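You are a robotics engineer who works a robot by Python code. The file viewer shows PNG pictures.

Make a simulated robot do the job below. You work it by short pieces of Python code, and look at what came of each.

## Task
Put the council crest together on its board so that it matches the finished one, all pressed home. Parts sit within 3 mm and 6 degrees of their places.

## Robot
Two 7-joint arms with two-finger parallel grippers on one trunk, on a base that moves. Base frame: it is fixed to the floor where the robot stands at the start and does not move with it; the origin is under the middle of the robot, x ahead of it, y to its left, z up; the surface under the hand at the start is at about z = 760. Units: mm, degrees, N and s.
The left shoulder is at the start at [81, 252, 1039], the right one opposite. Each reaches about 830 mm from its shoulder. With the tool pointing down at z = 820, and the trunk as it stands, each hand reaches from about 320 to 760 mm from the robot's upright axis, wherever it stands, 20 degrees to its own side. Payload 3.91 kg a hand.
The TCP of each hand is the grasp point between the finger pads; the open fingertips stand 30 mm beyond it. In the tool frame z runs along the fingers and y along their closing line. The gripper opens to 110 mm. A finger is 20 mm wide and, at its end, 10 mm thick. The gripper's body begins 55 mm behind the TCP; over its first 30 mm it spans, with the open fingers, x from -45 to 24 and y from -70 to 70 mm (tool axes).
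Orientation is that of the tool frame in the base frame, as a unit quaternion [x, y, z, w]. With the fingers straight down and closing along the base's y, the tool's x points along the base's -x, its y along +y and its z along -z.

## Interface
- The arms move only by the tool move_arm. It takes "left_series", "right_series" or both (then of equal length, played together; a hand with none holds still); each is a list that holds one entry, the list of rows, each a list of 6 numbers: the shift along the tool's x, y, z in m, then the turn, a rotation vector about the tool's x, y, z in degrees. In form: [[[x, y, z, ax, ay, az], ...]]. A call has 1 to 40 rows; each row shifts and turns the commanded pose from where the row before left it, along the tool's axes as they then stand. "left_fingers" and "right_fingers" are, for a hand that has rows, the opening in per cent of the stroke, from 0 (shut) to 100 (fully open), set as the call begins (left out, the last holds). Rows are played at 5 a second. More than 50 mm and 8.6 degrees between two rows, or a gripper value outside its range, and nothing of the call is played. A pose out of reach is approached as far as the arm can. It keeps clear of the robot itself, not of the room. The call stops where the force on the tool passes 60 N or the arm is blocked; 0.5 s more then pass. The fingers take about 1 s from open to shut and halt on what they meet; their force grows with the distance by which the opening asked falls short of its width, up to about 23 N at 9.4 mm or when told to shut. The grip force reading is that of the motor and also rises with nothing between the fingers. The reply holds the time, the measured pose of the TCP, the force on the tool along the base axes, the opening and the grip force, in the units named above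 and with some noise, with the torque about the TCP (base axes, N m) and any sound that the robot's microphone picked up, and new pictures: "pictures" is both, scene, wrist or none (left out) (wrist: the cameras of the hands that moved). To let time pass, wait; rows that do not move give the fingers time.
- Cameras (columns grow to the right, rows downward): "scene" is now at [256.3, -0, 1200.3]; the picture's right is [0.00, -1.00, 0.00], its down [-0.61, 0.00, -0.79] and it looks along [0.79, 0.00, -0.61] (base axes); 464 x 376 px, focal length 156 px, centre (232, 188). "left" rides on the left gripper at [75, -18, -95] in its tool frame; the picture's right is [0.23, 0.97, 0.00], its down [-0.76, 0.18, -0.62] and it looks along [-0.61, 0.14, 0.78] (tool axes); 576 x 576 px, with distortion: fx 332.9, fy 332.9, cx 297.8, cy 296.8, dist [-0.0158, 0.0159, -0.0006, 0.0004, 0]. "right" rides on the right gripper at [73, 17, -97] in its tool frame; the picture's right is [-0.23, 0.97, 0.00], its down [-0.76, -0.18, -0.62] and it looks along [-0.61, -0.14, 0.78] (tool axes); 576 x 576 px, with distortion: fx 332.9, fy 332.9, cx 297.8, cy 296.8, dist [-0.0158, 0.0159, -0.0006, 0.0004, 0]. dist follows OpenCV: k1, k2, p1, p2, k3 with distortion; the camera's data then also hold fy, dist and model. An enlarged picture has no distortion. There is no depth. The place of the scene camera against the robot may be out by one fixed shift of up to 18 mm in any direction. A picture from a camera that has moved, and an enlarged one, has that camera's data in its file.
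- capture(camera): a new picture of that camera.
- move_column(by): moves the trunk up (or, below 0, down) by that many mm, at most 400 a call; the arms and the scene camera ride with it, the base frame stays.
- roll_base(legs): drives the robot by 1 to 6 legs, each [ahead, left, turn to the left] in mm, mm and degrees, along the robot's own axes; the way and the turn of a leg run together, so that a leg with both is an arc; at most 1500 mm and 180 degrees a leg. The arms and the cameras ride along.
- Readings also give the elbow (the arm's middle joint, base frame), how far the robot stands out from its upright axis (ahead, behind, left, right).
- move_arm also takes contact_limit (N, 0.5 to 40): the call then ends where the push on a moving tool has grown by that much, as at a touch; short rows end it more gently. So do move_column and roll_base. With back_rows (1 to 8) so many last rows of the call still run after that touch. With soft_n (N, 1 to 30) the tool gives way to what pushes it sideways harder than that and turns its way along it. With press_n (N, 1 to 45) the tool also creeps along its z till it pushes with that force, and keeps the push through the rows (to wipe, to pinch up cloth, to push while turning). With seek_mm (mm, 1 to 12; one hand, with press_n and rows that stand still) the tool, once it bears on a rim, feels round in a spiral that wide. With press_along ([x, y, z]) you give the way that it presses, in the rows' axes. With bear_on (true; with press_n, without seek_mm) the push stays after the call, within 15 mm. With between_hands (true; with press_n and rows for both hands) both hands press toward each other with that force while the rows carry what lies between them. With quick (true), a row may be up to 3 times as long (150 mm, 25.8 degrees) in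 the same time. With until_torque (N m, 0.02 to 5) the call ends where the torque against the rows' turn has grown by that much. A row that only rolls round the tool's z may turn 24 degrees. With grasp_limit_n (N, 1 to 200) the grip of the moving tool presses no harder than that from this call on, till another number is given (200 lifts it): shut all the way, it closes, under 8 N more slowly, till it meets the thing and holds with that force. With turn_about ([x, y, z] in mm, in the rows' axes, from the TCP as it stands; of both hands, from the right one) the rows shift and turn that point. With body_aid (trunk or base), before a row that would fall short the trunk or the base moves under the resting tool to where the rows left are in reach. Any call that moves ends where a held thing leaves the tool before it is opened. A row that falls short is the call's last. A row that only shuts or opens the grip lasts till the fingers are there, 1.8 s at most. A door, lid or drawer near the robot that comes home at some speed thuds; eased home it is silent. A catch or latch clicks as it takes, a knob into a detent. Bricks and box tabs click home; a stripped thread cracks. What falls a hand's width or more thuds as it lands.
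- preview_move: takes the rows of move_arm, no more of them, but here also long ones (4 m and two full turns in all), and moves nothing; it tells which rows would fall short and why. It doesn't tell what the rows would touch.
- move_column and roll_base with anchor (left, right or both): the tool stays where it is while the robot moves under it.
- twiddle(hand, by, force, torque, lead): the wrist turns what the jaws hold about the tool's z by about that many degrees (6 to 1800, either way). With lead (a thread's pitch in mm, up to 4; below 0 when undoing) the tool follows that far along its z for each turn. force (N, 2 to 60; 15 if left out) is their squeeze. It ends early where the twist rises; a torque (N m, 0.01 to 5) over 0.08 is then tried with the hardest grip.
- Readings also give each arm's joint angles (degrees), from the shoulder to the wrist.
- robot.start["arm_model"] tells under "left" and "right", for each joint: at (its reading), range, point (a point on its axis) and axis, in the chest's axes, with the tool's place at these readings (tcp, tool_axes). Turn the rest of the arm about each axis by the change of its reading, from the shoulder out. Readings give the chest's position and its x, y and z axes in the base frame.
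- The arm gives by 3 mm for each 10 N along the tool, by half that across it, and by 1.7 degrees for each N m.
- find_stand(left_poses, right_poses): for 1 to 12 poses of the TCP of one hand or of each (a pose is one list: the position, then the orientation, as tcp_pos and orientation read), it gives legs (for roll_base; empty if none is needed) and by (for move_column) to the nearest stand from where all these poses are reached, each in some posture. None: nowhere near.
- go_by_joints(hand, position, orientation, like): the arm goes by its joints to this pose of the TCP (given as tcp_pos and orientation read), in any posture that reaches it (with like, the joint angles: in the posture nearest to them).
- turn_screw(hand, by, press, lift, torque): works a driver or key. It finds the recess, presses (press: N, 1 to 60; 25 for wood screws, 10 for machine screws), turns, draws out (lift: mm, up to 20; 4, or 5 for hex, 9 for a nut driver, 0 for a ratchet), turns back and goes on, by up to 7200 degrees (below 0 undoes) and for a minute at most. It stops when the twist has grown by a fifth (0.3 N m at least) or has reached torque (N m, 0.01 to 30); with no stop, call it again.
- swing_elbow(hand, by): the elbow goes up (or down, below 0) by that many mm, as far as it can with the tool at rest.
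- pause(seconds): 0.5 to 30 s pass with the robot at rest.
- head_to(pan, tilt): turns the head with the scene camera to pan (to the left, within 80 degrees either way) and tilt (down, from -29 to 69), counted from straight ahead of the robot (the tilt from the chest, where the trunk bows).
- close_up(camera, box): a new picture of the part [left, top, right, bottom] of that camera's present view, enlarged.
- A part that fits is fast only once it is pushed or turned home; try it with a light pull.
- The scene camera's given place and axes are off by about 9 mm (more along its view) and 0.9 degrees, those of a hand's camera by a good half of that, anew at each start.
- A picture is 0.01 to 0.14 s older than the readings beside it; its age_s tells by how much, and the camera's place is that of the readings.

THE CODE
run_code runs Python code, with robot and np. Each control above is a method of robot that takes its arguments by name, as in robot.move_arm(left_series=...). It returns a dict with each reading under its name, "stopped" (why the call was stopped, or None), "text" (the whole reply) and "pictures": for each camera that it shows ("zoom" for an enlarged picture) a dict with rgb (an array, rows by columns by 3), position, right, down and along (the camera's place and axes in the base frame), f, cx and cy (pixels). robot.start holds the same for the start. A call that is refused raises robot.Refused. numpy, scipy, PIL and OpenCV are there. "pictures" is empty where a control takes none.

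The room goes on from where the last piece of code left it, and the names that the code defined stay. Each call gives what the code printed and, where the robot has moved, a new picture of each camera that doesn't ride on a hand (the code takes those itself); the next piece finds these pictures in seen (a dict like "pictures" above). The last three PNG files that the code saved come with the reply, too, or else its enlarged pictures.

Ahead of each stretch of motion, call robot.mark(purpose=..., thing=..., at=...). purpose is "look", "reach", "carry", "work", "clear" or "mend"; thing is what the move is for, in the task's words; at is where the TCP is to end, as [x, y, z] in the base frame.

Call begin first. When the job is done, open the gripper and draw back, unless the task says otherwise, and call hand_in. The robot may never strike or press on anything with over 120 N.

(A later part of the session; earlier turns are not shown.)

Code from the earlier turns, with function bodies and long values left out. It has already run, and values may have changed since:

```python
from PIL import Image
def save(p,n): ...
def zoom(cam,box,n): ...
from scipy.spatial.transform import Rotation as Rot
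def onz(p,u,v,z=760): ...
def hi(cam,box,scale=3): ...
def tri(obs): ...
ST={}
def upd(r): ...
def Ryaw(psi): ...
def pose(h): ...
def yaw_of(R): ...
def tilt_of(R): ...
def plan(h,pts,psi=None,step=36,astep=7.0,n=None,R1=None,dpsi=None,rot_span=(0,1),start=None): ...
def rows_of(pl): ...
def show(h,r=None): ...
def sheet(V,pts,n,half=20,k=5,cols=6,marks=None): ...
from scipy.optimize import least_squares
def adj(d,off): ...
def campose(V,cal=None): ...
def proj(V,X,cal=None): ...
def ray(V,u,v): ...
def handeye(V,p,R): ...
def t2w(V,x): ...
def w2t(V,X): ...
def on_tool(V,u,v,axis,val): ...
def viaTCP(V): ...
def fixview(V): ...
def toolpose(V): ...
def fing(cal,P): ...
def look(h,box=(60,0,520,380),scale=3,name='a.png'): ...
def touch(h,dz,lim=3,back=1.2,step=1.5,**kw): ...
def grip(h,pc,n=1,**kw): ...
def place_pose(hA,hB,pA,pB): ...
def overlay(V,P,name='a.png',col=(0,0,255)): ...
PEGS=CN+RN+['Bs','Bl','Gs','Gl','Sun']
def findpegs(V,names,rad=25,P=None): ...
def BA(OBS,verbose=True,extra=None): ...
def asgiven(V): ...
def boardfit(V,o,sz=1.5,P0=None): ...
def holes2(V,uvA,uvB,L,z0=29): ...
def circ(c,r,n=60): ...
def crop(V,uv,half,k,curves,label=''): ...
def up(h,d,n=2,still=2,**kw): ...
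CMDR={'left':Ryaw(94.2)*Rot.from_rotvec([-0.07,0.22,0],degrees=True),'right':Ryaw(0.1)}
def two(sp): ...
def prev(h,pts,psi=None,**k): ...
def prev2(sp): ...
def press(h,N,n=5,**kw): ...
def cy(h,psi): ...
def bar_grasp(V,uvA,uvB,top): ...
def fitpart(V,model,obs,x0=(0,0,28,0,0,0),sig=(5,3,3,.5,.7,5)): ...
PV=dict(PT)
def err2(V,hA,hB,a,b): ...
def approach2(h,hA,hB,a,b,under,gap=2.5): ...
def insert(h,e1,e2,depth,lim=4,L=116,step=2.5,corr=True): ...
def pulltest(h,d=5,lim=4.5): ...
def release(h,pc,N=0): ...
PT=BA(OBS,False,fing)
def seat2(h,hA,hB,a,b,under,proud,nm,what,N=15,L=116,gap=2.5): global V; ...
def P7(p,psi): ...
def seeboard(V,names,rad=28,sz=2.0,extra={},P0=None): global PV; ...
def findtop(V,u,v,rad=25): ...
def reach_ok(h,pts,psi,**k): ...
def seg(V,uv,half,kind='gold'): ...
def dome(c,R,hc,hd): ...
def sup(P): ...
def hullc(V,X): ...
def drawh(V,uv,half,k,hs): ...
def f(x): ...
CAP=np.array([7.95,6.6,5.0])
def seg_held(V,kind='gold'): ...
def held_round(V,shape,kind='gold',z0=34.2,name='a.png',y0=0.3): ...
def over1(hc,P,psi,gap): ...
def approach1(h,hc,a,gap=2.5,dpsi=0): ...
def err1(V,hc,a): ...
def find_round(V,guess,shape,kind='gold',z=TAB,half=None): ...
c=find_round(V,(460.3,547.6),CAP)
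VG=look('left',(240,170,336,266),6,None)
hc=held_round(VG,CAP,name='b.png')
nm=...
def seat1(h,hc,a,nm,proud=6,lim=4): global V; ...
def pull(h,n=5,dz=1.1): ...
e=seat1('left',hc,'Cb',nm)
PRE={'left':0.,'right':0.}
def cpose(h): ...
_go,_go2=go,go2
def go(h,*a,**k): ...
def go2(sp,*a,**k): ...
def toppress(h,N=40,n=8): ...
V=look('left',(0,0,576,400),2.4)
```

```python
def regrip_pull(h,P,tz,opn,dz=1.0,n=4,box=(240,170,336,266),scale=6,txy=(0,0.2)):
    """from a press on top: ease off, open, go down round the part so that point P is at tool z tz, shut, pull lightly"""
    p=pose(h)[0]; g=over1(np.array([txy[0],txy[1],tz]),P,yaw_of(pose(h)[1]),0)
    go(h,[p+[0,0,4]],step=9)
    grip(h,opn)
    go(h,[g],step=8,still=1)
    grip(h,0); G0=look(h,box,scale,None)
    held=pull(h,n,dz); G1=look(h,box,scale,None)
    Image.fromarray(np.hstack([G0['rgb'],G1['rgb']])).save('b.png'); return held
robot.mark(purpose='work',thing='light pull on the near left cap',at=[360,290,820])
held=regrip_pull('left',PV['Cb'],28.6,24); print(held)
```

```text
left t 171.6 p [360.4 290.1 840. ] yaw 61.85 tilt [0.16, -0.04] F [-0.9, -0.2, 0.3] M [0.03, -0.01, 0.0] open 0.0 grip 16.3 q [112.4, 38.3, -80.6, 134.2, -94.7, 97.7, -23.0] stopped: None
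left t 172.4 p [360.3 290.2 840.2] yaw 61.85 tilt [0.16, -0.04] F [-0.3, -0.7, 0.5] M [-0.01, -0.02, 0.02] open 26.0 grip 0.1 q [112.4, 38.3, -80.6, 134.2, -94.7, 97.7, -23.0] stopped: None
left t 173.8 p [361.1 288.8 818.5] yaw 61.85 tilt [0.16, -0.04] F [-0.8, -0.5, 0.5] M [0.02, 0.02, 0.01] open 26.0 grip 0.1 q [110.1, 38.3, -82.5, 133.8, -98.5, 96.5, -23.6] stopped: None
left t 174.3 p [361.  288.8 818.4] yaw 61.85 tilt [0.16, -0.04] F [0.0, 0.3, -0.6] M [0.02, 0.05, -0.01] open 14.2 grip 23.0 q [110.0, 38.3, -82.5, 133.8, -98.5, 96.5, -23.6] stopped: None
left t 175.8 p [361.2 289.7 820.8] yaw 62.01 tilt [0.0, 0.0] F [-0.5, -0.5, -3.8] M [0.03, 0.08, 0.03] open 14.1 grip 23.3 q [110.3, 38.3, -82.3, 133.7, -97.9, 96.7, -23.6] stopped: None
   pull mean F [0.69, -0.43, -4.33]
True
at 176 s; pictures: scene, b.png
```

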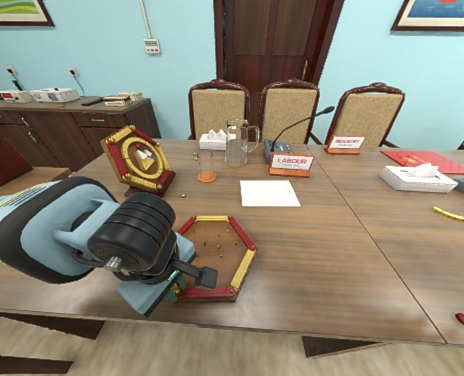

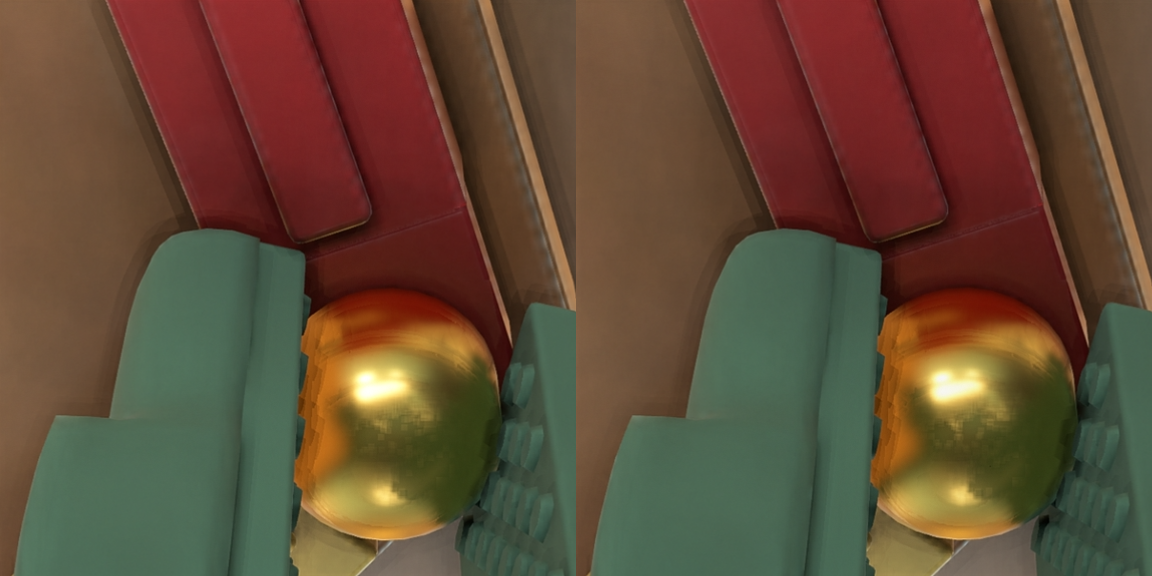

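```python
def toppress(h,N=40,n=8):
    r=press(h,N,n); PRE[h]=0.36*max(0,ST[h+'_contact_force'][2]); return r
def letgo(h,opn,d=3.5):
    r=upd(robot.move_arm(**{h+'_series':[[[0,0,d/1000,0,0,0]]]})); r=grip(h,opn); return r
PT.update({k:PV[k] for k in PEGS})
robot.mark(purpose='clear',thing='near left cap',at=[363,287,845])
letgo('left',29)
m=(PT['Ce']+PT['Cf'])/2; d=PT['Ce']-PT['Cf']; psi=np.degrees(np.arctan2(d[1],d[0]))
robot.mark(purpose='work',thing='light pull on the upper right red bar',at=[m[0],m[1],809])
pts=[(363,287,848),(440,222,862),(m[0]-5,m[1]+4,850),(m[0],m[1],832)]
if reach_ok('left',pts+[(m[0],m[1],803)],psi):
    r=go('left',pts,psi,still=1)
    V=look('left',(0,0,576,400),2.4); nm=['Rf','Re','Rd','Bs','Bl','Gs','Gl','Sun','Cf']
    seeboard(V,nm,P0=PT); print(w2t(V,PV['Cf']),w2t(V,PV['Ce']))
```

```text
left t 176.8 p [361.3 289.4 818.5] yaw 62.01 tilt [0.16, -0.04] F [0.2, 0.6, -0.4] M [0.0, -0.02, 0.03] open 31.2 grip 0.0 q [110.0, 38.4, -82.5, 133.9, -98.6, 96.5, -23.6] stopped: None
left t 179.0 p [522.2 155.9 831.8] yaw 34.19 tilt [-0.03, 0.11] F [0.3, 0.0, 0.9] M [0.0, 0.0, 0.01] open 31.2 grip 0.1 q [116.0, 10.4, -83.3, 85.3, -97.6, 94.6, -71.6] stopped: None
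board shift [0.48, -0.5, -0.2, 0.0, -0.11, 0.08] res {'Rf': [-0.3, -0.7], 'Rd': [-0.8, -0.9], 'Bs': [-0.1, 0.2], 'Bl': [0.5, 0.1], 'Gs': [1.6, 0.6], 'Gl': [0.4, 0.2], 'Sun': [-1.9, -0.9], 'Cf': [0.1, 0.8]}
[59.3 -0.4 40.8] [-56.8  -0.7  40.5]
at 179 s; pictures: scene, a.png
```

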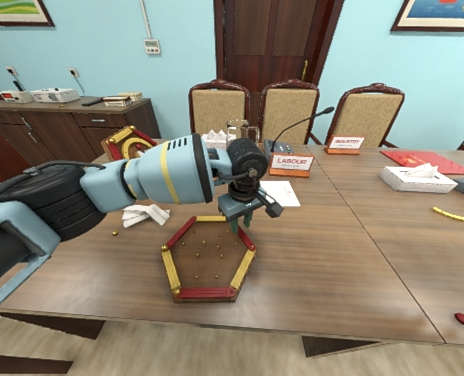

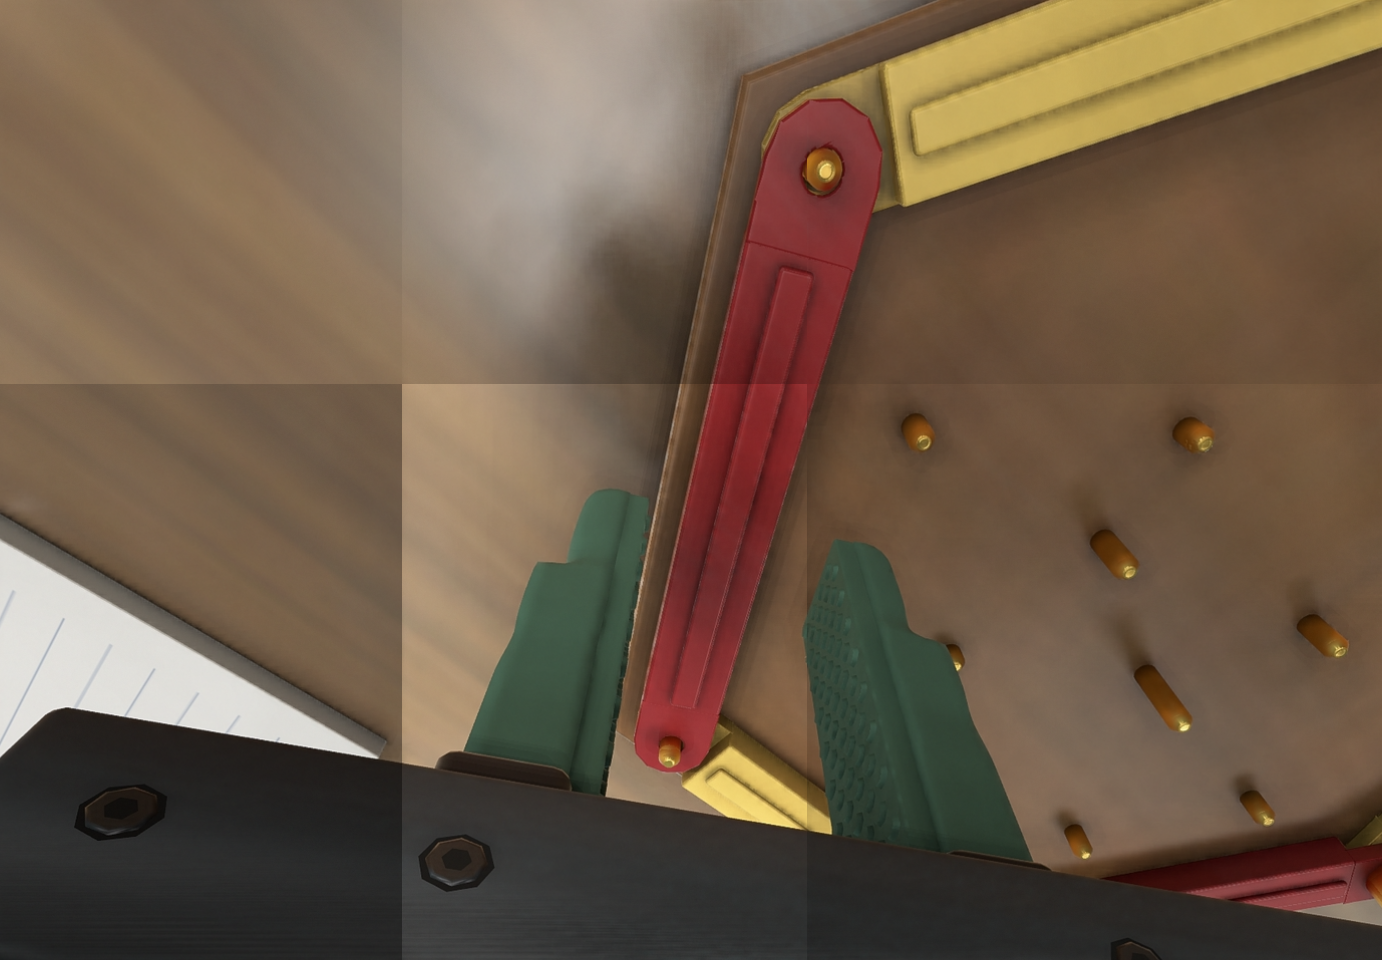

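```python
m=(PV['Ce']+PV['Cf'])/2
r=go('left',[over1(np.array([0,0.2,18.8]),m,yaw_of(pose('left')[1]),0)],step=9,still=1)
r=grip('left',0)
V0=look('left',(0,0,576,400),2.4,None); seeboard(V0,nm,sz=4); print(w2t(V0,PV['Cf']))
held=pull('left',4,1.0)
V=look('left',(0,0,576,400),2.4,None); seeboard(V,nm,sz=4); print(w2t(V,PV['Cf']),held)
Image.fromarray(np.hstack([crop(G,(840,180),125,2,[]) for G in(V0,V)])).save('b.png')
```

```text
left t 180.3 p [520.7 154.2 810.3] yaw 34.19 tilt [0.08, 0.14] F [0.5, 0.3, -0.2] M [0.01, -0.01, 0.0] open 31.2 grip 0.0 q [114.1, 10.1, -84.5, 85.1, -99.3, 92.8, -71.4] stopped: None
left t 181.1 p [520.6 154.1 810.3] yaw 34.19 tilt [0.15, 0.29] F [0.2, 0.6, 0.0] M [0.02, 0.01, -0.04] open 16.8 grip 22.6 q [114.1, 10.1, -84.5, 85.1, -99.3, 92.8, -71.4] stopped: None
board shift [0.27, 0.61, -0.6, -0.06, -0.02, -0.16] res {'Rf': [-0.4, -1.3], 'Bs': [-0.7, 0.7], 'Bl': [0.7, -0.0], 'Gl': [0.8, 1.0], 'Sun': [-0.2, -1.2], 'Cf': [0.0, 0.3]}
[56.6  0.8 19.9]
left t 182.6 p [519.5 153.1 815.2] yaw 34.08 tilt [0.15, 0.29] F [0.7, 0.3, 0.4] M [0.0, -0.02, 0.01] open 16.8 grip 23.3 q [114.5, 10.1, -84.3, 85.2, -99.1, 93.1, -71.3] stopped: None
   pull mean F [-0.18, -0.07, -0.37]
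board shift [-0.98, -0.97, 1.2, -0.05, 0.0, -0.05] res {'Rf': [-0.8, -1.1], 'Bs': [-0.9, 0.2], 'Bl': [0.7, 0.0], 'Gl': [0.9, 1.0], 'Sun': [-0.3, -0.6], 'Cf': [0.4, 0.3]}
[56.6  0.7 23.5] False
at 183 s; pictures: scene, b.png
```

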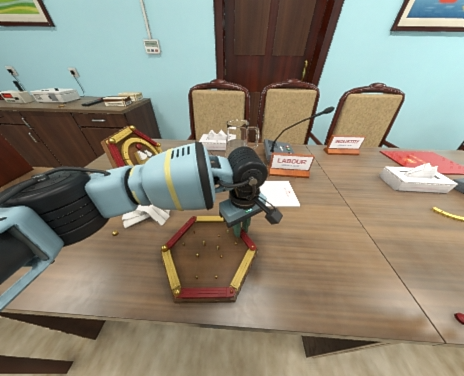

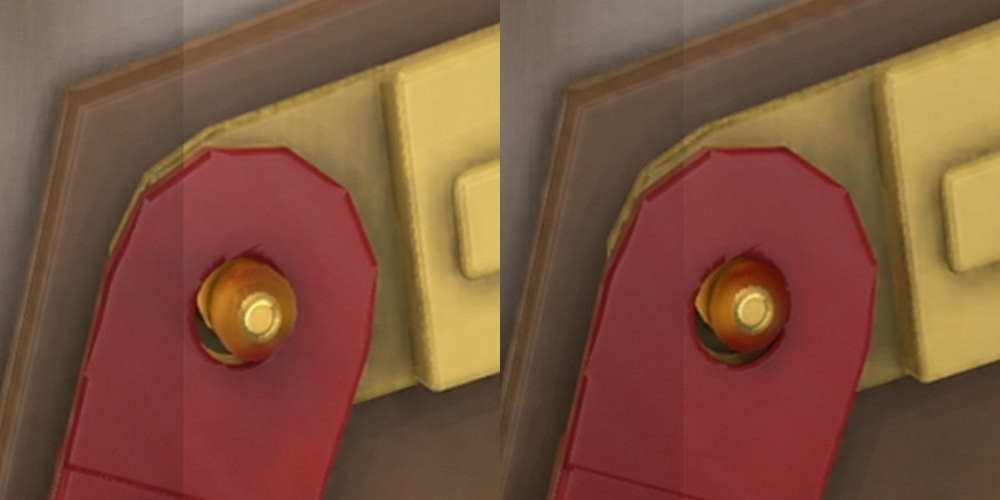

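```python
robot.mark(purpose='work',thing='press the upper right red bar home from above',at=[520.6,154,819])
letgo('left',27,4.0)
r=up('left',12,2,0)
r=grip('left',0)
r=toppress('left',43,10)
V=look('left',(0,0,576,400),2.4); seeboard(V,nm,sz=4); print(w2t(V,PV['Cf']))
robot.mark(purpose='work',thing='light pull on the upper right red bar',at=[520.6,154,810])
held=regrip_pull('left',(PV['Ce']+PV['Cf'])/2,19.5,28,box=(300,20,396,116)); print(held)
```

```text
left t 183.8 p [519.8 154.1 810.9] yaw 34.19 tilt [0.08, 0.14] F [0.3, -0.4, -0.2] M [0.0, -0.02, -0.04] open 30.0 grip 0.0 q [114.2, 10.1, -84.6, 85.1, -99.4, 92.8, -71.3] stopped: None
left t 184.6 p [519.5 154.4 822.4] yaw 34.08 tilt [0.04, 0.25] F [0.5, 0.7, -0.1] M [0.0, 0.02, 0.0] open 30.0 grip 0.0 q [115.1, 10.3, -83.9, 85.5, -98.5, 93.8, -71.2] stopped: None
   mean F [0.01, -0.03, -0.05]
left t 185.3 p [519.5 154.4 822.4] yaw 34.08 tilt [0.04, 0.25] F [-0.5, 0.6, 0.0] M [0.0, -0.01, -0.02] open 0.0 grip 17.8 q [115.1, 10.3, -83.9, 85.5, -98.5, 93.8, -71.2] stopped: None
left t 187.5 p [521.1 154.3 819.1] yaw 34.19 tilt [0.54, -0.19] F [-4.2, 6.1, 44.6] M [0.12, 0.11, -0.05] open 0.0 grip 18.0 q [114.7, 10.3, -84.0, 85.3, -99.2, 93.2, -71.5] stopped: None
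board shift [1.79, 0.34, -0.59, -0.05, -0.05, 0.13] res {'Rf': [-0.4, -0.9], 'Bs': [-0.5, 0.3], 'Bl': [0.5, -0.0], 'Gs': [0.6, 0.5], 'Gl': [0.3, 0.1], 'Sun': [-0.6, -0.9], 'Cf': [0.2, 0.4]}
[56.9  0.  27.4]
left t 188.7 p [520.  155.5 819.9] yaw 34.08 tilt [0.19, 0.18] F [-0.4, 0.1, 3.7] M [-0.01, 0.01, -0.03] open 0.0 grip 17.5 q [114.9, 10.2, -84.0, 85.4, -98.7, 93.7, -71.3] stopped: None
left t 189.5 p [520.1 154.  817.8] yaw 34.08 tilt [0.19, 0.18] F [0.0, -0.5, 0.0] M [0.01, 0.02, -0.01] open 30.9 grip 0.1 q [114.8, 10.2, -84.1, 85.4, -98.8, 93.5, -71.2] stopped: None
left t 190.3 p [523.5 155.9 809.9] yaw 34.08 tilt [0.19, 0.18] F [-1.1, 0.8, 0.4] M [0.01, 0.0, 0.0] open 30.9 grip 0.0 q [114.2, 10.2, -84.5, 84.8, -99.3, 92.8, -71.9] stopped: None
left t 190.9 p [523.5 155.9 809.9] yaw 34.08 tilt [0.19, 0.18] F [-0.3, 0.1, -1.1] M [0.03, -0.01, 0.0] open 16.8 grip 22.8 q [114.2, 10.3, -84.5, 84.8, -99.3, 92.8, -71.8] stopped: None
left t 192.4 p [523.9 156.3 814.5] yaw 34.08 tilt [0.19, 0.18] F [0.7, -0.3, 0.3] M [0.0, 0.02, 0.03] open 16.8 grip 22.7 q [114.6, 10.2, -84.3, 84.8, -99.1, 93.2, -71.8] stopped: None
   pull mean F [0.49, 0.28, 0.05]
False
at 192 s; pictures: scene, a.png, b.png
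```

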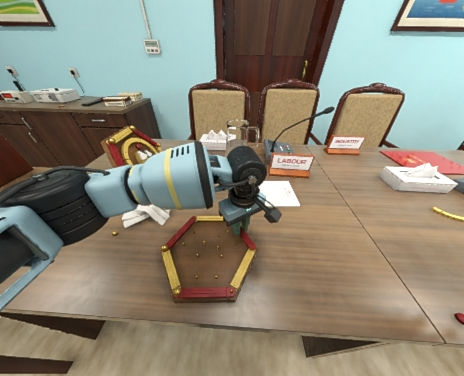

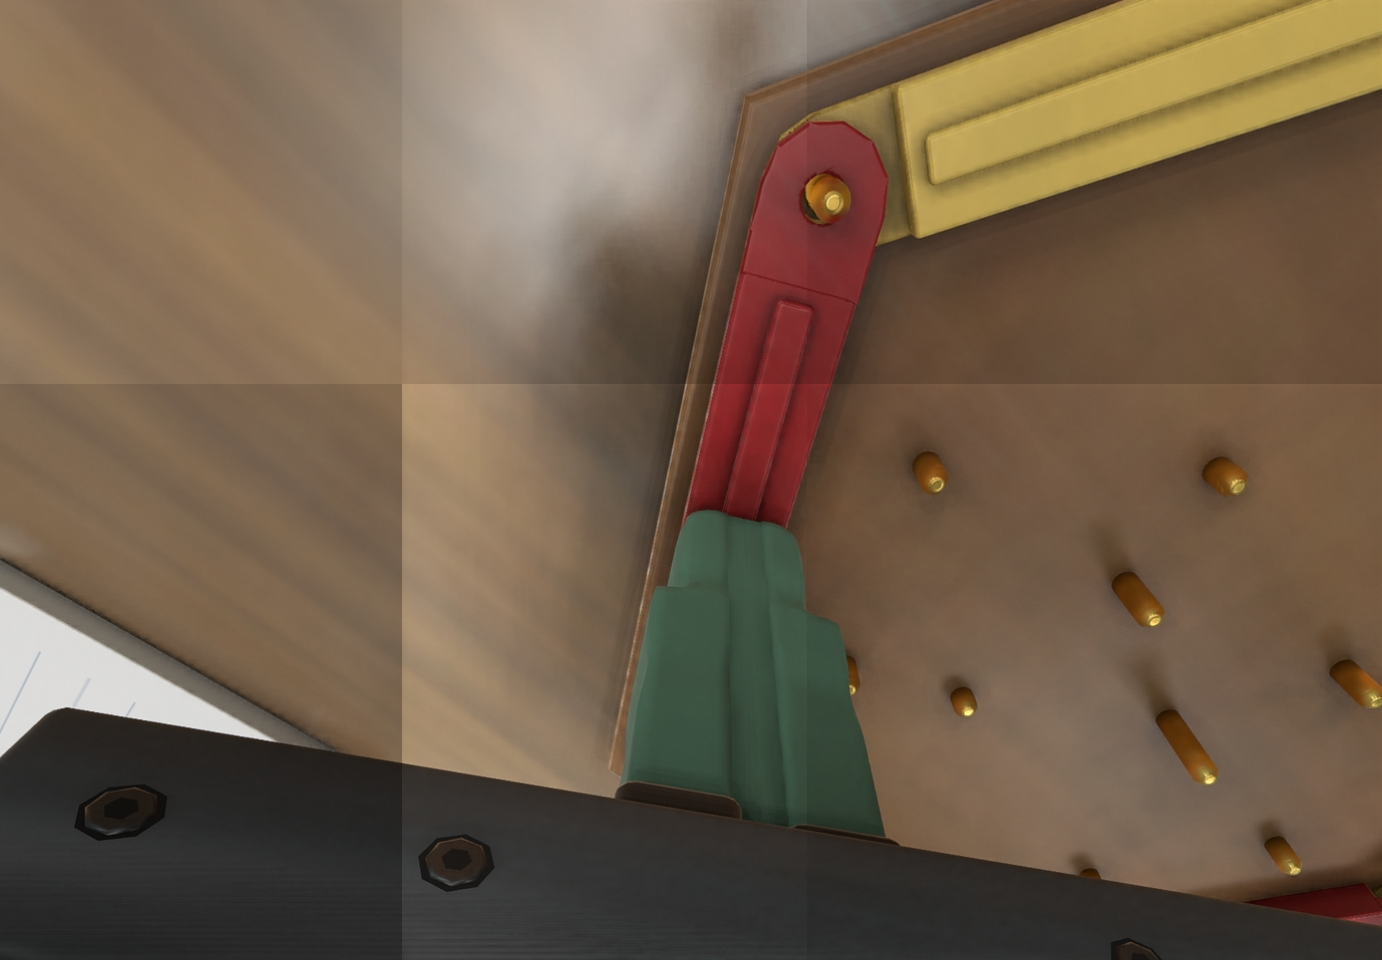

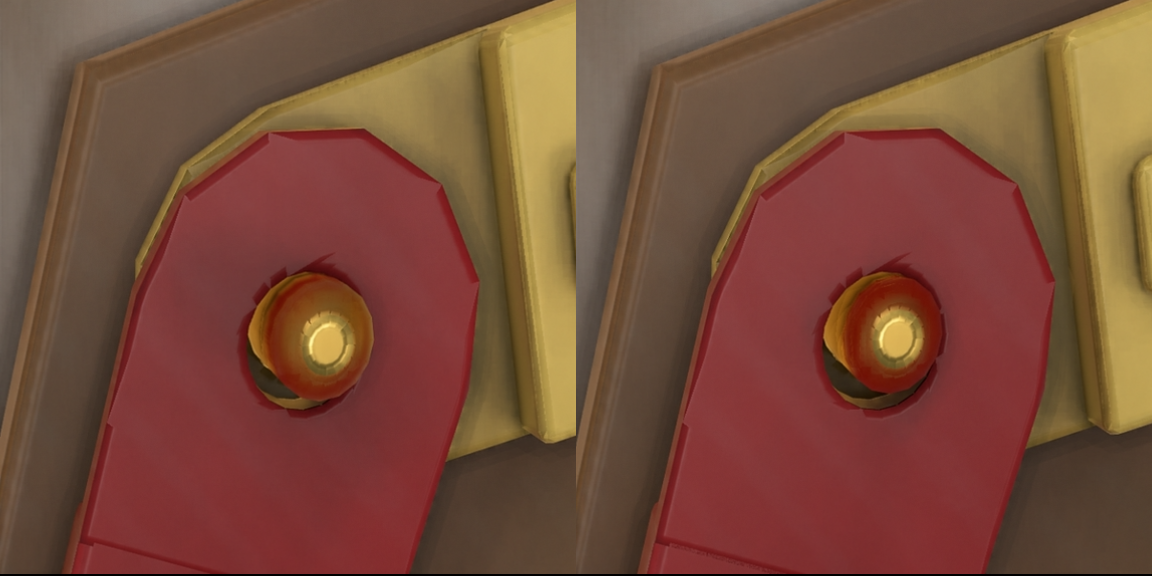

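```python
def regrip_pull(h,P,tz,opn,dz=1.0,n=4,box=(240,170,336,266),scale=6,txy=(0,0.2)):
    p=pose(h)[0]; g=over1(np.array([txy[0],txy[1],tz]),P,yaw_of(pose(h)[1]),0)
    PRE[h]*=1.2
    go(h,[p+[0,0,5]],step=10)
    grip(h,opn)
    go(h,[g],step=8,still=1)
    grip(h,0); G0=look(h,box,scale,None)
    held=pull(h,n,dz); G1=look(h,box,scale,None)
    Image.fromarray(np.hstack([G0['rgb'],G1['rgb']])).save('b.png'); return held
PT.update({k:PV[k] for k in PEGS})
robot.mark(purpose='clear',thing='upper right red bar',at=[521,155,835])
letgo('left',27,4.2)
m=(PT['Ca']+PT['Cf'])/2; d=PT['Cf']-PT['Ca']; psi=np.degrees(np.arctan2(d[1],d[0]))
robot.mark(purpose='work',thing='press the lower right yellow bar home from above',at=[m[0],m[1],819])
r=go('left',[(521,155,836),(475,150,846),(m[0],m[1],834)],psi,step=25)
r=grip('left',0)
V=look('left',(0,0,576,400),2.4); nm=['Ra','Rf','Re','Bs','Bl','Gs','Gl','Sun','Ca']
seeboard(V,nm,P0=PT); m=(PV['Ca']+PV['Cf'])/2
r=go('left',[over1(np.array([0,0.2,27.4]),m,yaw_of(pose('left')[1]),3)],step=8)
r=toppress('left',43,10)
V=look('left',(0,0,576,400),2.4); seeboard(V,nm,sz=4); print(w2t(V,PV['Ca']))
robot.mark(purpose='work',thing='light pull on the lower right yellow bar',at=[m[0],m[1],810])
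held=regrip_pull('left',(PV['Ca']+PV['Cf'])/2,19.5,28,box=(300,20,396,116)); print(held)
```

```text
left t 193.6 p [521.9 154.7 811.5] yaw 34.08 tilt [0.19, 0.18] F [0.1, 1.2, 0.4] M [-0.01, 0.02, 0.01] open 30.0 grip 0.1 q [114.2, 10.1, -84.5, 84.8, -99.4, 92.9, -71.8] stopped: None
left t 196.2 p [424.  147.7 834.3] yaw -26.02 tilt [-0.19, -0.31] F [-0.1, 0.9, -0.3] M [0.01, 0.01, 0.0] open 30.0 grip 0.1 q [116.2, 12.5, -85.5, 106.1, -96.2, 94.8, -112.7] stopped: None
left t 197.0 p [424.  147.7 834.3] yaw -25.88 tilt [-0.05, -0.22] F [-0.6, 0.4, 0.1] M [0.0, 0.0, -0.03] open 0.1 grip 18.5 q [116.2, 12.5, -85.4, 106.1, -96.2, 94.8, -112.7] stopped: None
board shift [0.13, -1.22, 0.39, 0.0, 0.03, 0.1] res {'Ra': [-1.1, -0.0], 'Re': [-0.3, -0.0], 'Bs': [-0.2, 0.4], 'Bl': [-0.1, -0.3], 'Gs': [-0.0, -0.1], 'Gl': [0.7, 0.1], 'Sun': [0.1, 0.0], 'Ca': [0.7, -0.1]}
left t 198.1 p [423.1 146.  821.1] yaw -25.88 tilt [0.09, -0.14] F [-0.9, 1.1, -1.1] M [0.0, -0.02, -0.01] open 0.1 grip 18.1 q [115.1, 12.1, -86.5, 105.8, -97.6, 93.8, -112.6] stopped: None
left t 200.3 p [421.3 145.7 819. ] yaw -25.88 tilt [-0.21, -0.42] F [-1.5, 5.6, 41.4] M [0.25, 0.14, 0.03] open 0.1 grip 18.0 q [114.8, 12.0, -86.7, 105.6, -98.2, 93.7, -112.7] stopped: None
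board shift [-0.93, 0.7, -0.75, -0.01, 0.04, -0.01] res {'Ra': [-1.6, 0.3], 'Rf': [-0.4, -0.1], 'Bs': [-0.6, 0.4], 'Bl': [-0.1, -0.7], 'Gl': [1.4, 0.2], 'Sun': [0.1, 0.1], 'Ca': [1.0, -0.2]}
[58.8  1.3 27.7]
left t 201.6 p [421.7 146.4 822.7] yaw -25.88 tilt [-0.16, -0.2] F [0.0, 0.0, -0.6] M [0.05, 0.01, -0.02] open 0.1 grip 17.7 q [115.2, 12.2, -86.3, 106.0, -97.4, 94.1, -112.5] stopped: None
left t 202.4 p [421.7 146.1 823. ] yaw -25.88 tilt [-0.16, -0.2] F [-0.2, 0.1, -0.8] M [0.03, 0.03, -0.01] open 30.8 grip 0.1 q [115.3, 12.2, -86.3, 106.0, -97.4, 94.1, -112.5] stopped: None
left t 203.5 p [421.5 147.3 810.6] yaw -26.02 tilt [-0.03, -0.11] F [-0.3, -0.2, -0.1] M [-0.01, -0.01, 0.02] open 30.8 grip 0.1 q [114.2, 12.4, -87.3, 105.9, -98.8, 93.1, -112.7] stopped: None
left t 204.1 p [421.5 147.3 810.6] yaw -25.88 tilt [-0.05, -0.22] F [-0.1, 0.3, -0.3] M [-0.01, -0.02, 0.0] open 16.9 grip 22.9 q [114.2, 12.4, -87.3, 105.9, -98.8, 93.1, -112.7] stopped: None
left t 205.6 p [421.4 146.5 814. ] yaw -26.13 tilt [-0.05, -0.22] F [0.2, 0.5, -1.1] M [0.02, -0.01, -0.02] open 16.9 grip 22.9 q [114.4, 12.2, -87.1, 105.9, -98.5, 93.4, -112.6] stopped: None
   pull mean F [0.03, 0.21, -0.71]
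False
at 206 s; pictures: scene, a.png, b.png
```

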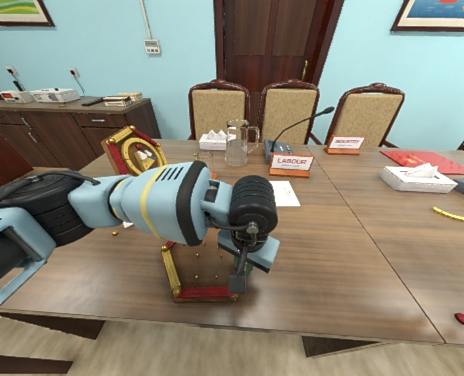

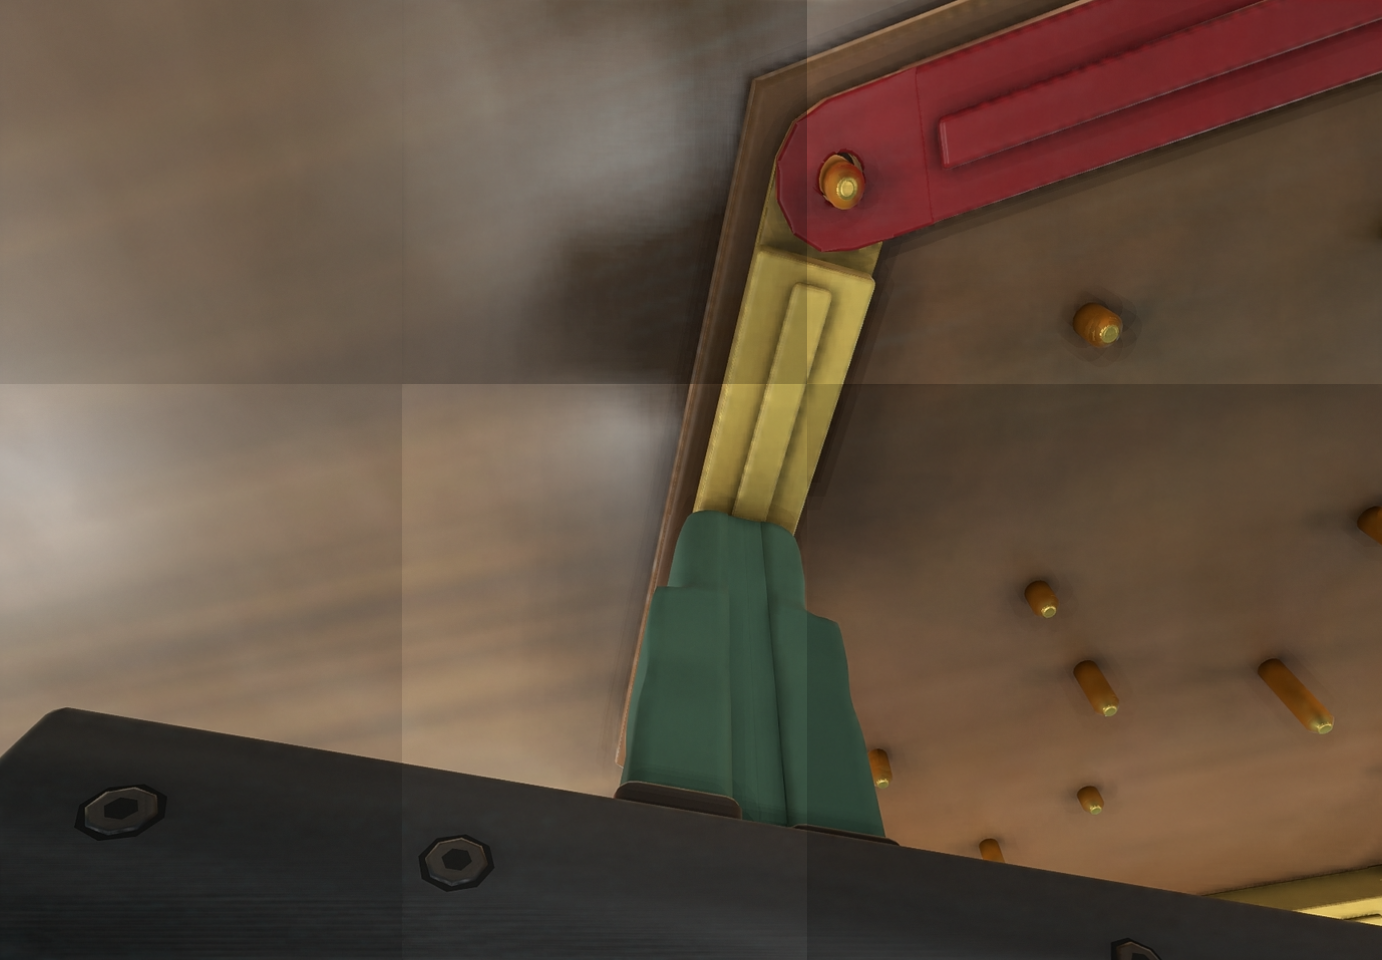

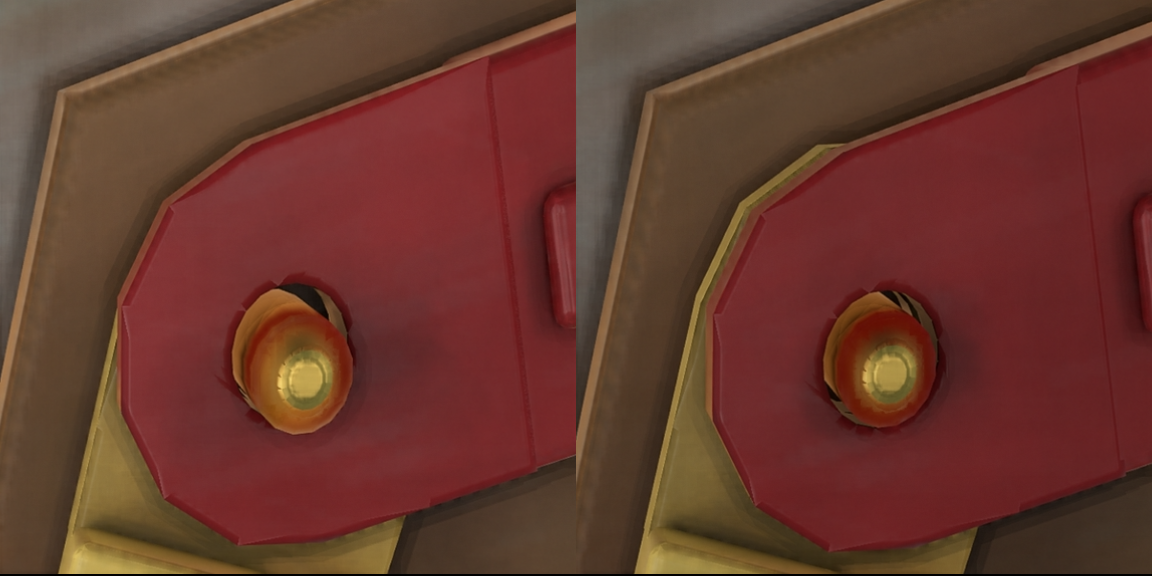

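```python
PT.update({k:PV[k] for k in PEGS})
robot.mark(purpose='clear',thing='lower right yellow bar',at=[423,152,848])
letgo('left',27,4.4)
robot.mark(purpose='reach',thing='gold cap',at=[509.1,531.7,791])
pts=[(423,152,848),(465,340,875),(507,523,858),(509.3,532.5,836)]
if reach_ok('left',pts,5):
    r=go('left',pts,5,still=1)
    V=look('left',(254,150,350,246),6,None)
    c=find_round(V,(509.3,532.5),CAP)
    V=look('left',(160,100,448,388),2)
```

```text
left t 207.1 p [420.2 145.6 810.6] yaw -26.13 tilt [-0.05, -0.22] F [0.3, 0.1, 0.3] M [0.02, 0.0, 0.0] open 30.3 grip 0.0 q [114.2, 12.2, -87.3, 105.8, -98.8, 93.2, -112.7] stopped: None
left t 210.5 p [510.4 534.3 835.1] yaw 4.93 tilt [0.22, 0.12] F [-0.2, -0.7, -0.1] M [-0.03, -0.04, -0.03] open 30.3 grip 0.0 q [110.9, 64.2, -77.0, 103.0, -94.8, 92.9, -136.8] stopped: None
found [511.4 532.8 756.3] rms 1.05
at 211 s; pictures: scene, c.png, a.png
```

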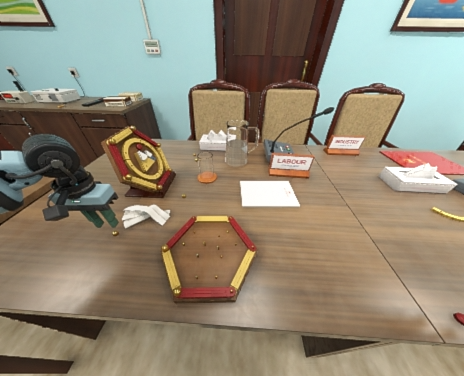

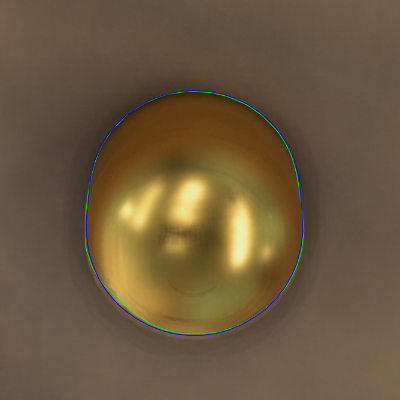

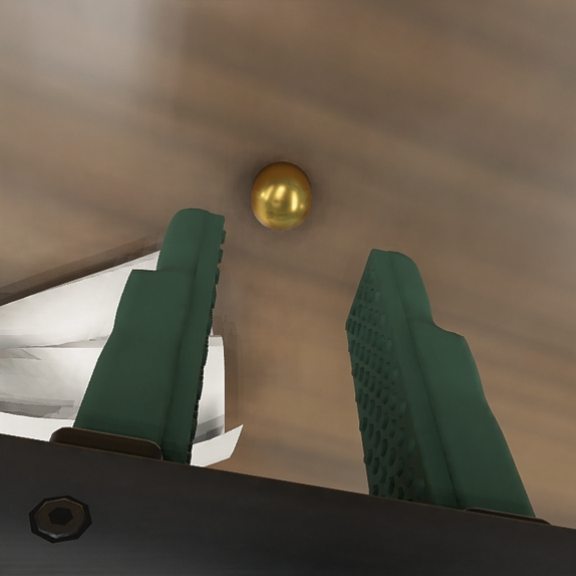

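```python
def grab_round(h,c,shape,kind='gold',tz=34.3,box=(240,170,336,266),psi=None):
    go(h,[(c[0],c[1],c[2]+tz)],psi,step=20,still=1); grip(h,0)
    VG=look(h,box,6,None); return held_round(VG,shape,kind,z0=tz,name='b.png',y0=0.2 if h=='left' else -0.1)
def carry1(h,hc,a,psi,nm,what,via=None,zc=872):
    global V
    g=over1(hc,PT[a],psi,22); p=pose(h)[0]; d=(g-p)[:2]; d/=np.linalg.norm(d)
    robot.mark(purpose='carry',thing=what,at=[g[0],g[1],g[2]-28])
    pts=[(p[0]+8*d[0],p[1]+8*d[1],p[2]+48)]+(via if via is not None else [((p[0]+g[0])/2,(p[1]+g[1])/2,zc)])+[(g[0]-9*d[0],g[1]-9*d[1],g[2]+12),g]
    if not reach_ok(h,pts+[g-[0,0,34]],psi): return False
    go(h,pts,psi,still=1)
    V=look(h,(0,0,576,400),2.4); seeboard(V,nm+[a],P0=PT); err1(V,hc,a)
    overlay(V,{**PV,'h':t2w(V,hc)}); return True
hc=grab_round('left',c,CAP)
nm=['Rd','Rc','Re','Gl','Gs','Sun','Bl']
if 13.5<ST['left_opening']<16.5: carry1('left',hc,'Cd',5,nm,'gold cap to the far left corner peg')
```

```text
left t 211.9 p [511.4 533.5 792.6] yaw 4.93 tilt [0.22, 0.12] F [-0.5, 0.5, -0.2] M [0.0, 0.02, -0.02] open 30.3 grip 0.1 q [107.9, 63.4, -80.5, 101.6, -97.5, 87.2, -137.0] stopped: None
left t 212.4 p [511.4 533.5 792.4] yaw 4.93 tilt [0.22, 0.12] F [-1.4, 0.1, -0.8] M [0.0, 0.02, 0.03] open 15.3 grip 23.0 q [107.9, 63.4, -80.5, 101.6, -97.5, 87.1, -137.0] stopped: None
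held at [ 1.1  0.2 35.2] rms 1.26
left t 215.0 p [563.5 301.2 844.6] yaw 4.93 tilt [0.1, 0.23] F [-0.1, -0.3, 0.0] M [-0.02, 0.0, 0.0] open 15.3 grip 23.6 q [116.3, 29.6, -80.4, 90.2, -96.2, 96.0, -115.0] stopped: None
board shift [0.93, -0.89, -0.29, -0.04, 0.02, -0.2] res {'Rd': [-1.5, -0.8], 'Re': [0.5, -0.3], 'Cd': [0.7, 2.0]}
peg tip minus hole mouth (tool): [-0.6  0.1 19.1]
Cd (np.float64(731.2), np.float64(509.0)); Ce (np.float64(106.3), np.float64(360.0)); Rd (np.float64(748.0), np.float64(232.7)); Re (np.float64(135.5), np.float64(53.6)); Sun (np.float64(308.3), np.float64(3.8)); h (np.float64(732.7), np.float64(550.2));
at 215 s; pictures: scene, b.png, a.png
```

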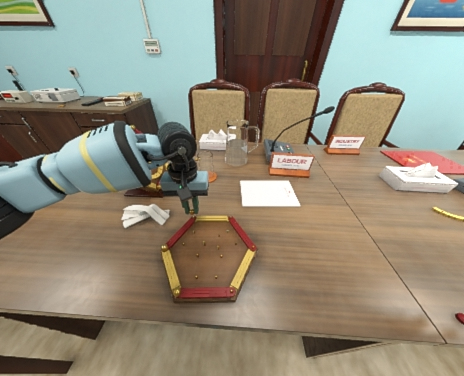

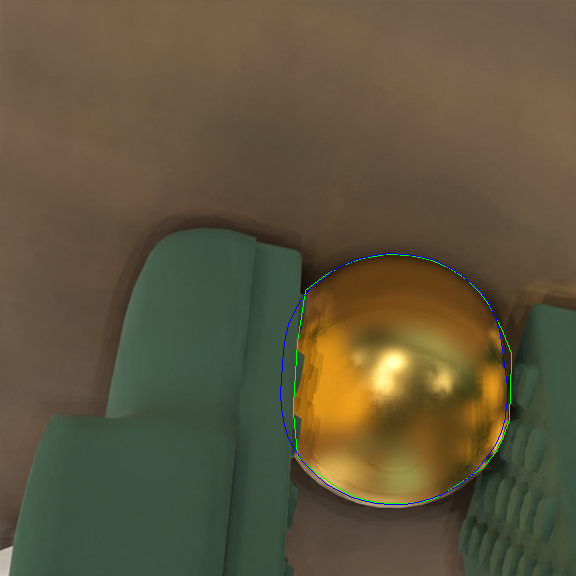

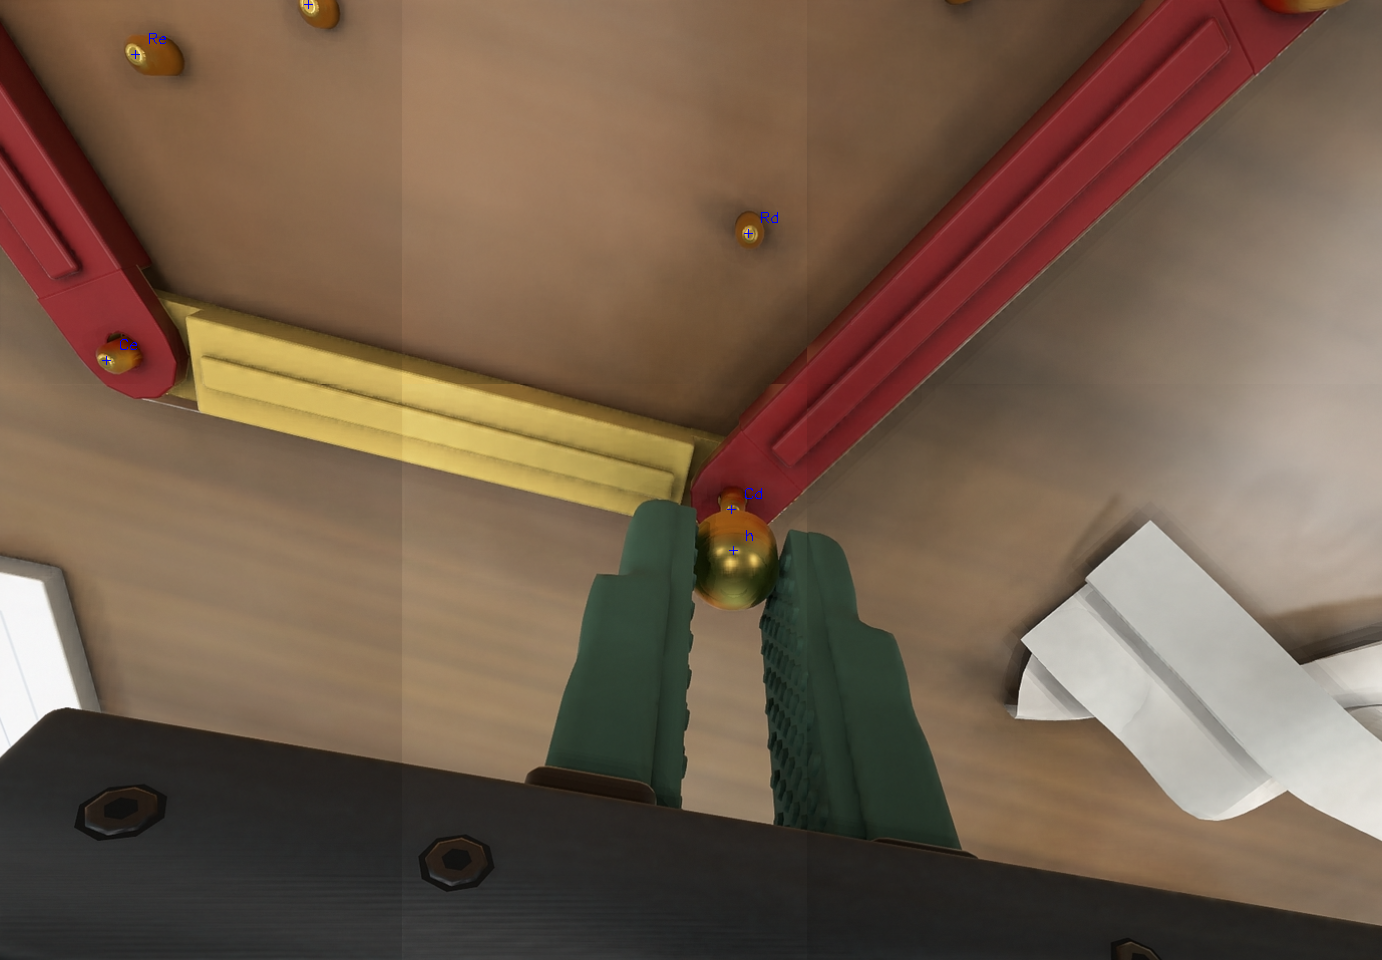

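```python
import io,contextlib
def boardfit(V,o,sz=1.5,P0=None,syaw=None):
    P0=PT if P0 is None else P0
    X=np.array([P0[k] for k in o]); uv=np.array(list(o.values())); c=X.mean(0)
    syaw=(1.0 if len(o)>=3 else 0.3) if syaw is None else syaw
    def tf(x,X): return Rot.from_rotvec(x[3:],degrees=True).apply(X-c)+c+x[:3]
    s=least_squares(lambda x:np.r_[(proj(V,tf(x,X))-uv).ravel()/1.0,x/np.array([8,8,sz,.12,.12,syaw])],np.zeros(6),loss='soft_l1',f_scale=1.5)
    print('board shift',np.round(s.x,2).tolist(),'res',{k:np.round(e,1).tolist() for k,e in zip(o,proj(V,tf(s.x,X))-uv)})
    return {k:tf(s.x,P0[k]) for k in PEGS}
def seeboard(V,names,rad=28,sz=2.0,extra={},P0=None,minn=1):
    global PV
    P0=PV if P0 is None else P0
    o=findpegs(V,names,rad,P0); o.update(extra)
    assert len(o)>=minn,o
    with contextlib.redirect_stdout(io.StringIO()): P1=boardfit(V,o,sz=sz,P0=P0)
    o2=findpegs(V,names,6,P1); o2.update(extra)
    if len(o2)>=min(3,len(o)): o=o2
    with contextlib.redirect_stdout(io.StringIO()): P1=boardfit(V,o,sz=sz,P0=P0)
    o3={k:v for k,v in o.items() if np.linalg.norm(proj(V,P1[k])-v)<2.5}
    if len(o3)>=min(3,len(o)): o=o3
    else: print('!! poor board fit')
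    if len(o)<3: print('(only',len(o),'pegs)')
    PV=boardfit(V,o,sz=sz,P0=P0); return PV
def finish_round(h,a,nm,what,hc,rise=None,opn=23,tz=28.8,top=12.3,box=(240,170,336,266),N=40):
    global V
    robot.mark(purpose='work',thing='press the '+what+' home from above',at=(pose(h)[0]+[0,0,9]).tolist())
    grip(h,opn)
    d=top-(hc[2]-32.7)+3.5
    r=upd(robot.move_arm(**{h+'_series':[[[hc[0]/2000,0,-d/2000,0,0,0]]*2]}))
    grip(h,0)
    toppress(h,N,9)
    V=look(h,(0,0,576,400),2.4); seeboard(V,nm,sz=3); print('peg tip in tool',w2t(V,PV[a]))
    robot.mark(purpose='work',thing='light pull on the '+what,at=(pose(h)[0]-[0,0,10]).tolist())
    held=regrip_pull(h,PV[a],tz,opn+1,box=box); print('HELD' if held else 'LOOSE'); return held
nm=['Rd','Re','Ce','Sun','Rc']
e=seat1('left',hc,'Cd',nm)
if e is not None and e[2]<-4.3: held=finish_round('left','Cd',nm,'far left cap',hc)
```

```text
left t 216.0 p [563.4 301.7 829.2] yaw 4.93 tilt [0.22, 0.12] F [0.8, 0.3, 0.0] M [-0.01, 0.0, 0.01] open 15.3 grip 23.3 q [114.9, 29.6, -81.1, 90.0, -97.4, 94.6, -115.3] stopped: None
!! poor board fit
board shift [-0.33, 0.92, 0.79, 0.01, 0.08, 0.13] res {'Rd': [-0.0, -0.6], 'Re': [1.9, 0.3], 'Ce': [-3.4, 0.2]}
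peg tip minus hole mouth (tool): [-0.1  0.6  3. ]
left t 218.4 p [563.1 303.5 820.3] yaw 4.93 tilt [0.11, 0.12] F [0.4, 0.2, 0.5] M [0.02, 0.0, 0.0] open 15.3 grip 23.1 q [114.1, 29.6, -81.5, 89.8, -98.1, 93.7, -115.5] stopped: stopped in row 9 (left hand): the force on the tool changed by as much as was asked; the commanded pose now lies on the row's line, as far along as the tool got
   sank 8.9
(only 2 pegs)
board shift [-0.6, 1.2, 0.56, 0.0, 0.0, -0.07] res {'Rd': [0.0, -0.1], 'Re': [-0.0, 0.0]}
peg tip minus hole mouth (tool): [ 0.2 -0.1 -6.5]
left t 218.9 p [563.5 301.8 819.4] yaw 4.93 tilt [0.11, 0.12] F [0.4, -0.2, -0.7] M [-0.02, -0.02, -0.02] open 24.9 grip 0.1 q [114.1, 29.5, -81.5, 89.8, -98.2, 93.7, -115.4] stopped: None
left t 220.5 p [562.3 302.2 833.5] yaw 4.93 tilt [0.11, 0.0] F [0.1, -0.3, -0.3] M [-0.02, -0.01, 0.0] open 0.1 grip 18.0 q [115.2, 29.7, -80.8, 90.4, -97.2, 95.0, -115.0] stopped: None
left t 222.5 p [562.  301.3 831. ] yaw 5.04 tilt [0.14, -0.57] F [-4.7, 5.1, 39.5] M [0.22, 0.15, 0.01] open 0.1 grip 17.9 q [114.7, 29.6, -80.9, 90.2, -98.0, 94.4, -115.1] stopped: None
!! poor board fit
board shift [0.8, -1.66, -1.46, 0.02, 0.08, -0.22] res {'Rd': [-0.6, -0.4], 'Re': [9.0, -1.1], 'Ce': [-1.8, 22.7]}
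peg tip in tool [-0.5  0.4 40.9]
left t 223.8 p [561.1 302.4 831.7] yaw 4.93 tilt [-0.0, 0.11] F [0.0, 0.1, 0.0] M [-0.02, 0.04, 0.01] open 0.1 grip 17.9 q [114.9, 29.7, -80.8, 90.4, -97.4, 95.0, -115.0] stopped: None
left t 224.6 p [561.1 302.5 832.1] yaw 4.93 tilt [-0.0, 0.11] F [0.0, 0.4, 0.1] M [0.01, 0.0, -0.01] open 26.3 grip 0.0 q [114.9, 29.7, -80.7, 90.4, -97.4, 95.0, -115.0] stopped: None
left t 225.7 p [563.9 300.6 820. ] yaw 4.93 tilt [0.11, 0.0] F [1.5, 0.0, 1.4] M [-0.04, -0.03, 0.07] open 26.3 grip 0.1 q [113.9, 29.4, -81.3, 89.8, -98.4, 93.8, -115.4] stopped: None
left t 226.3 p [564.1 300.7 820.1] yaw 5.04 tilt [0.01, -0.23] F [0.2, 1.0, 4.1] M [0.05, 0.01, 0.0] open 14.8 grip 23.0 q [113.9, 29.4, -81.3, 89.8, -98.5, 93.8, -115.4] stopped: None
left t 227.8 p [563.5 300.9 820.6] yaw 5.04 tilt [0.01, -0.23] F [-0.4, -0.7, -4.0] M [0.01, -0.04, -0.05] open 14.8 grip 23.2 q [114.0, 29.4, -81.2, 89.9, -98.4, 93.9, -115.4] stopped: None
   pull mean F [-0.57, -0.46, -3.94]
HELD
at 228 s; pictures: scene, a.png, b.png
```

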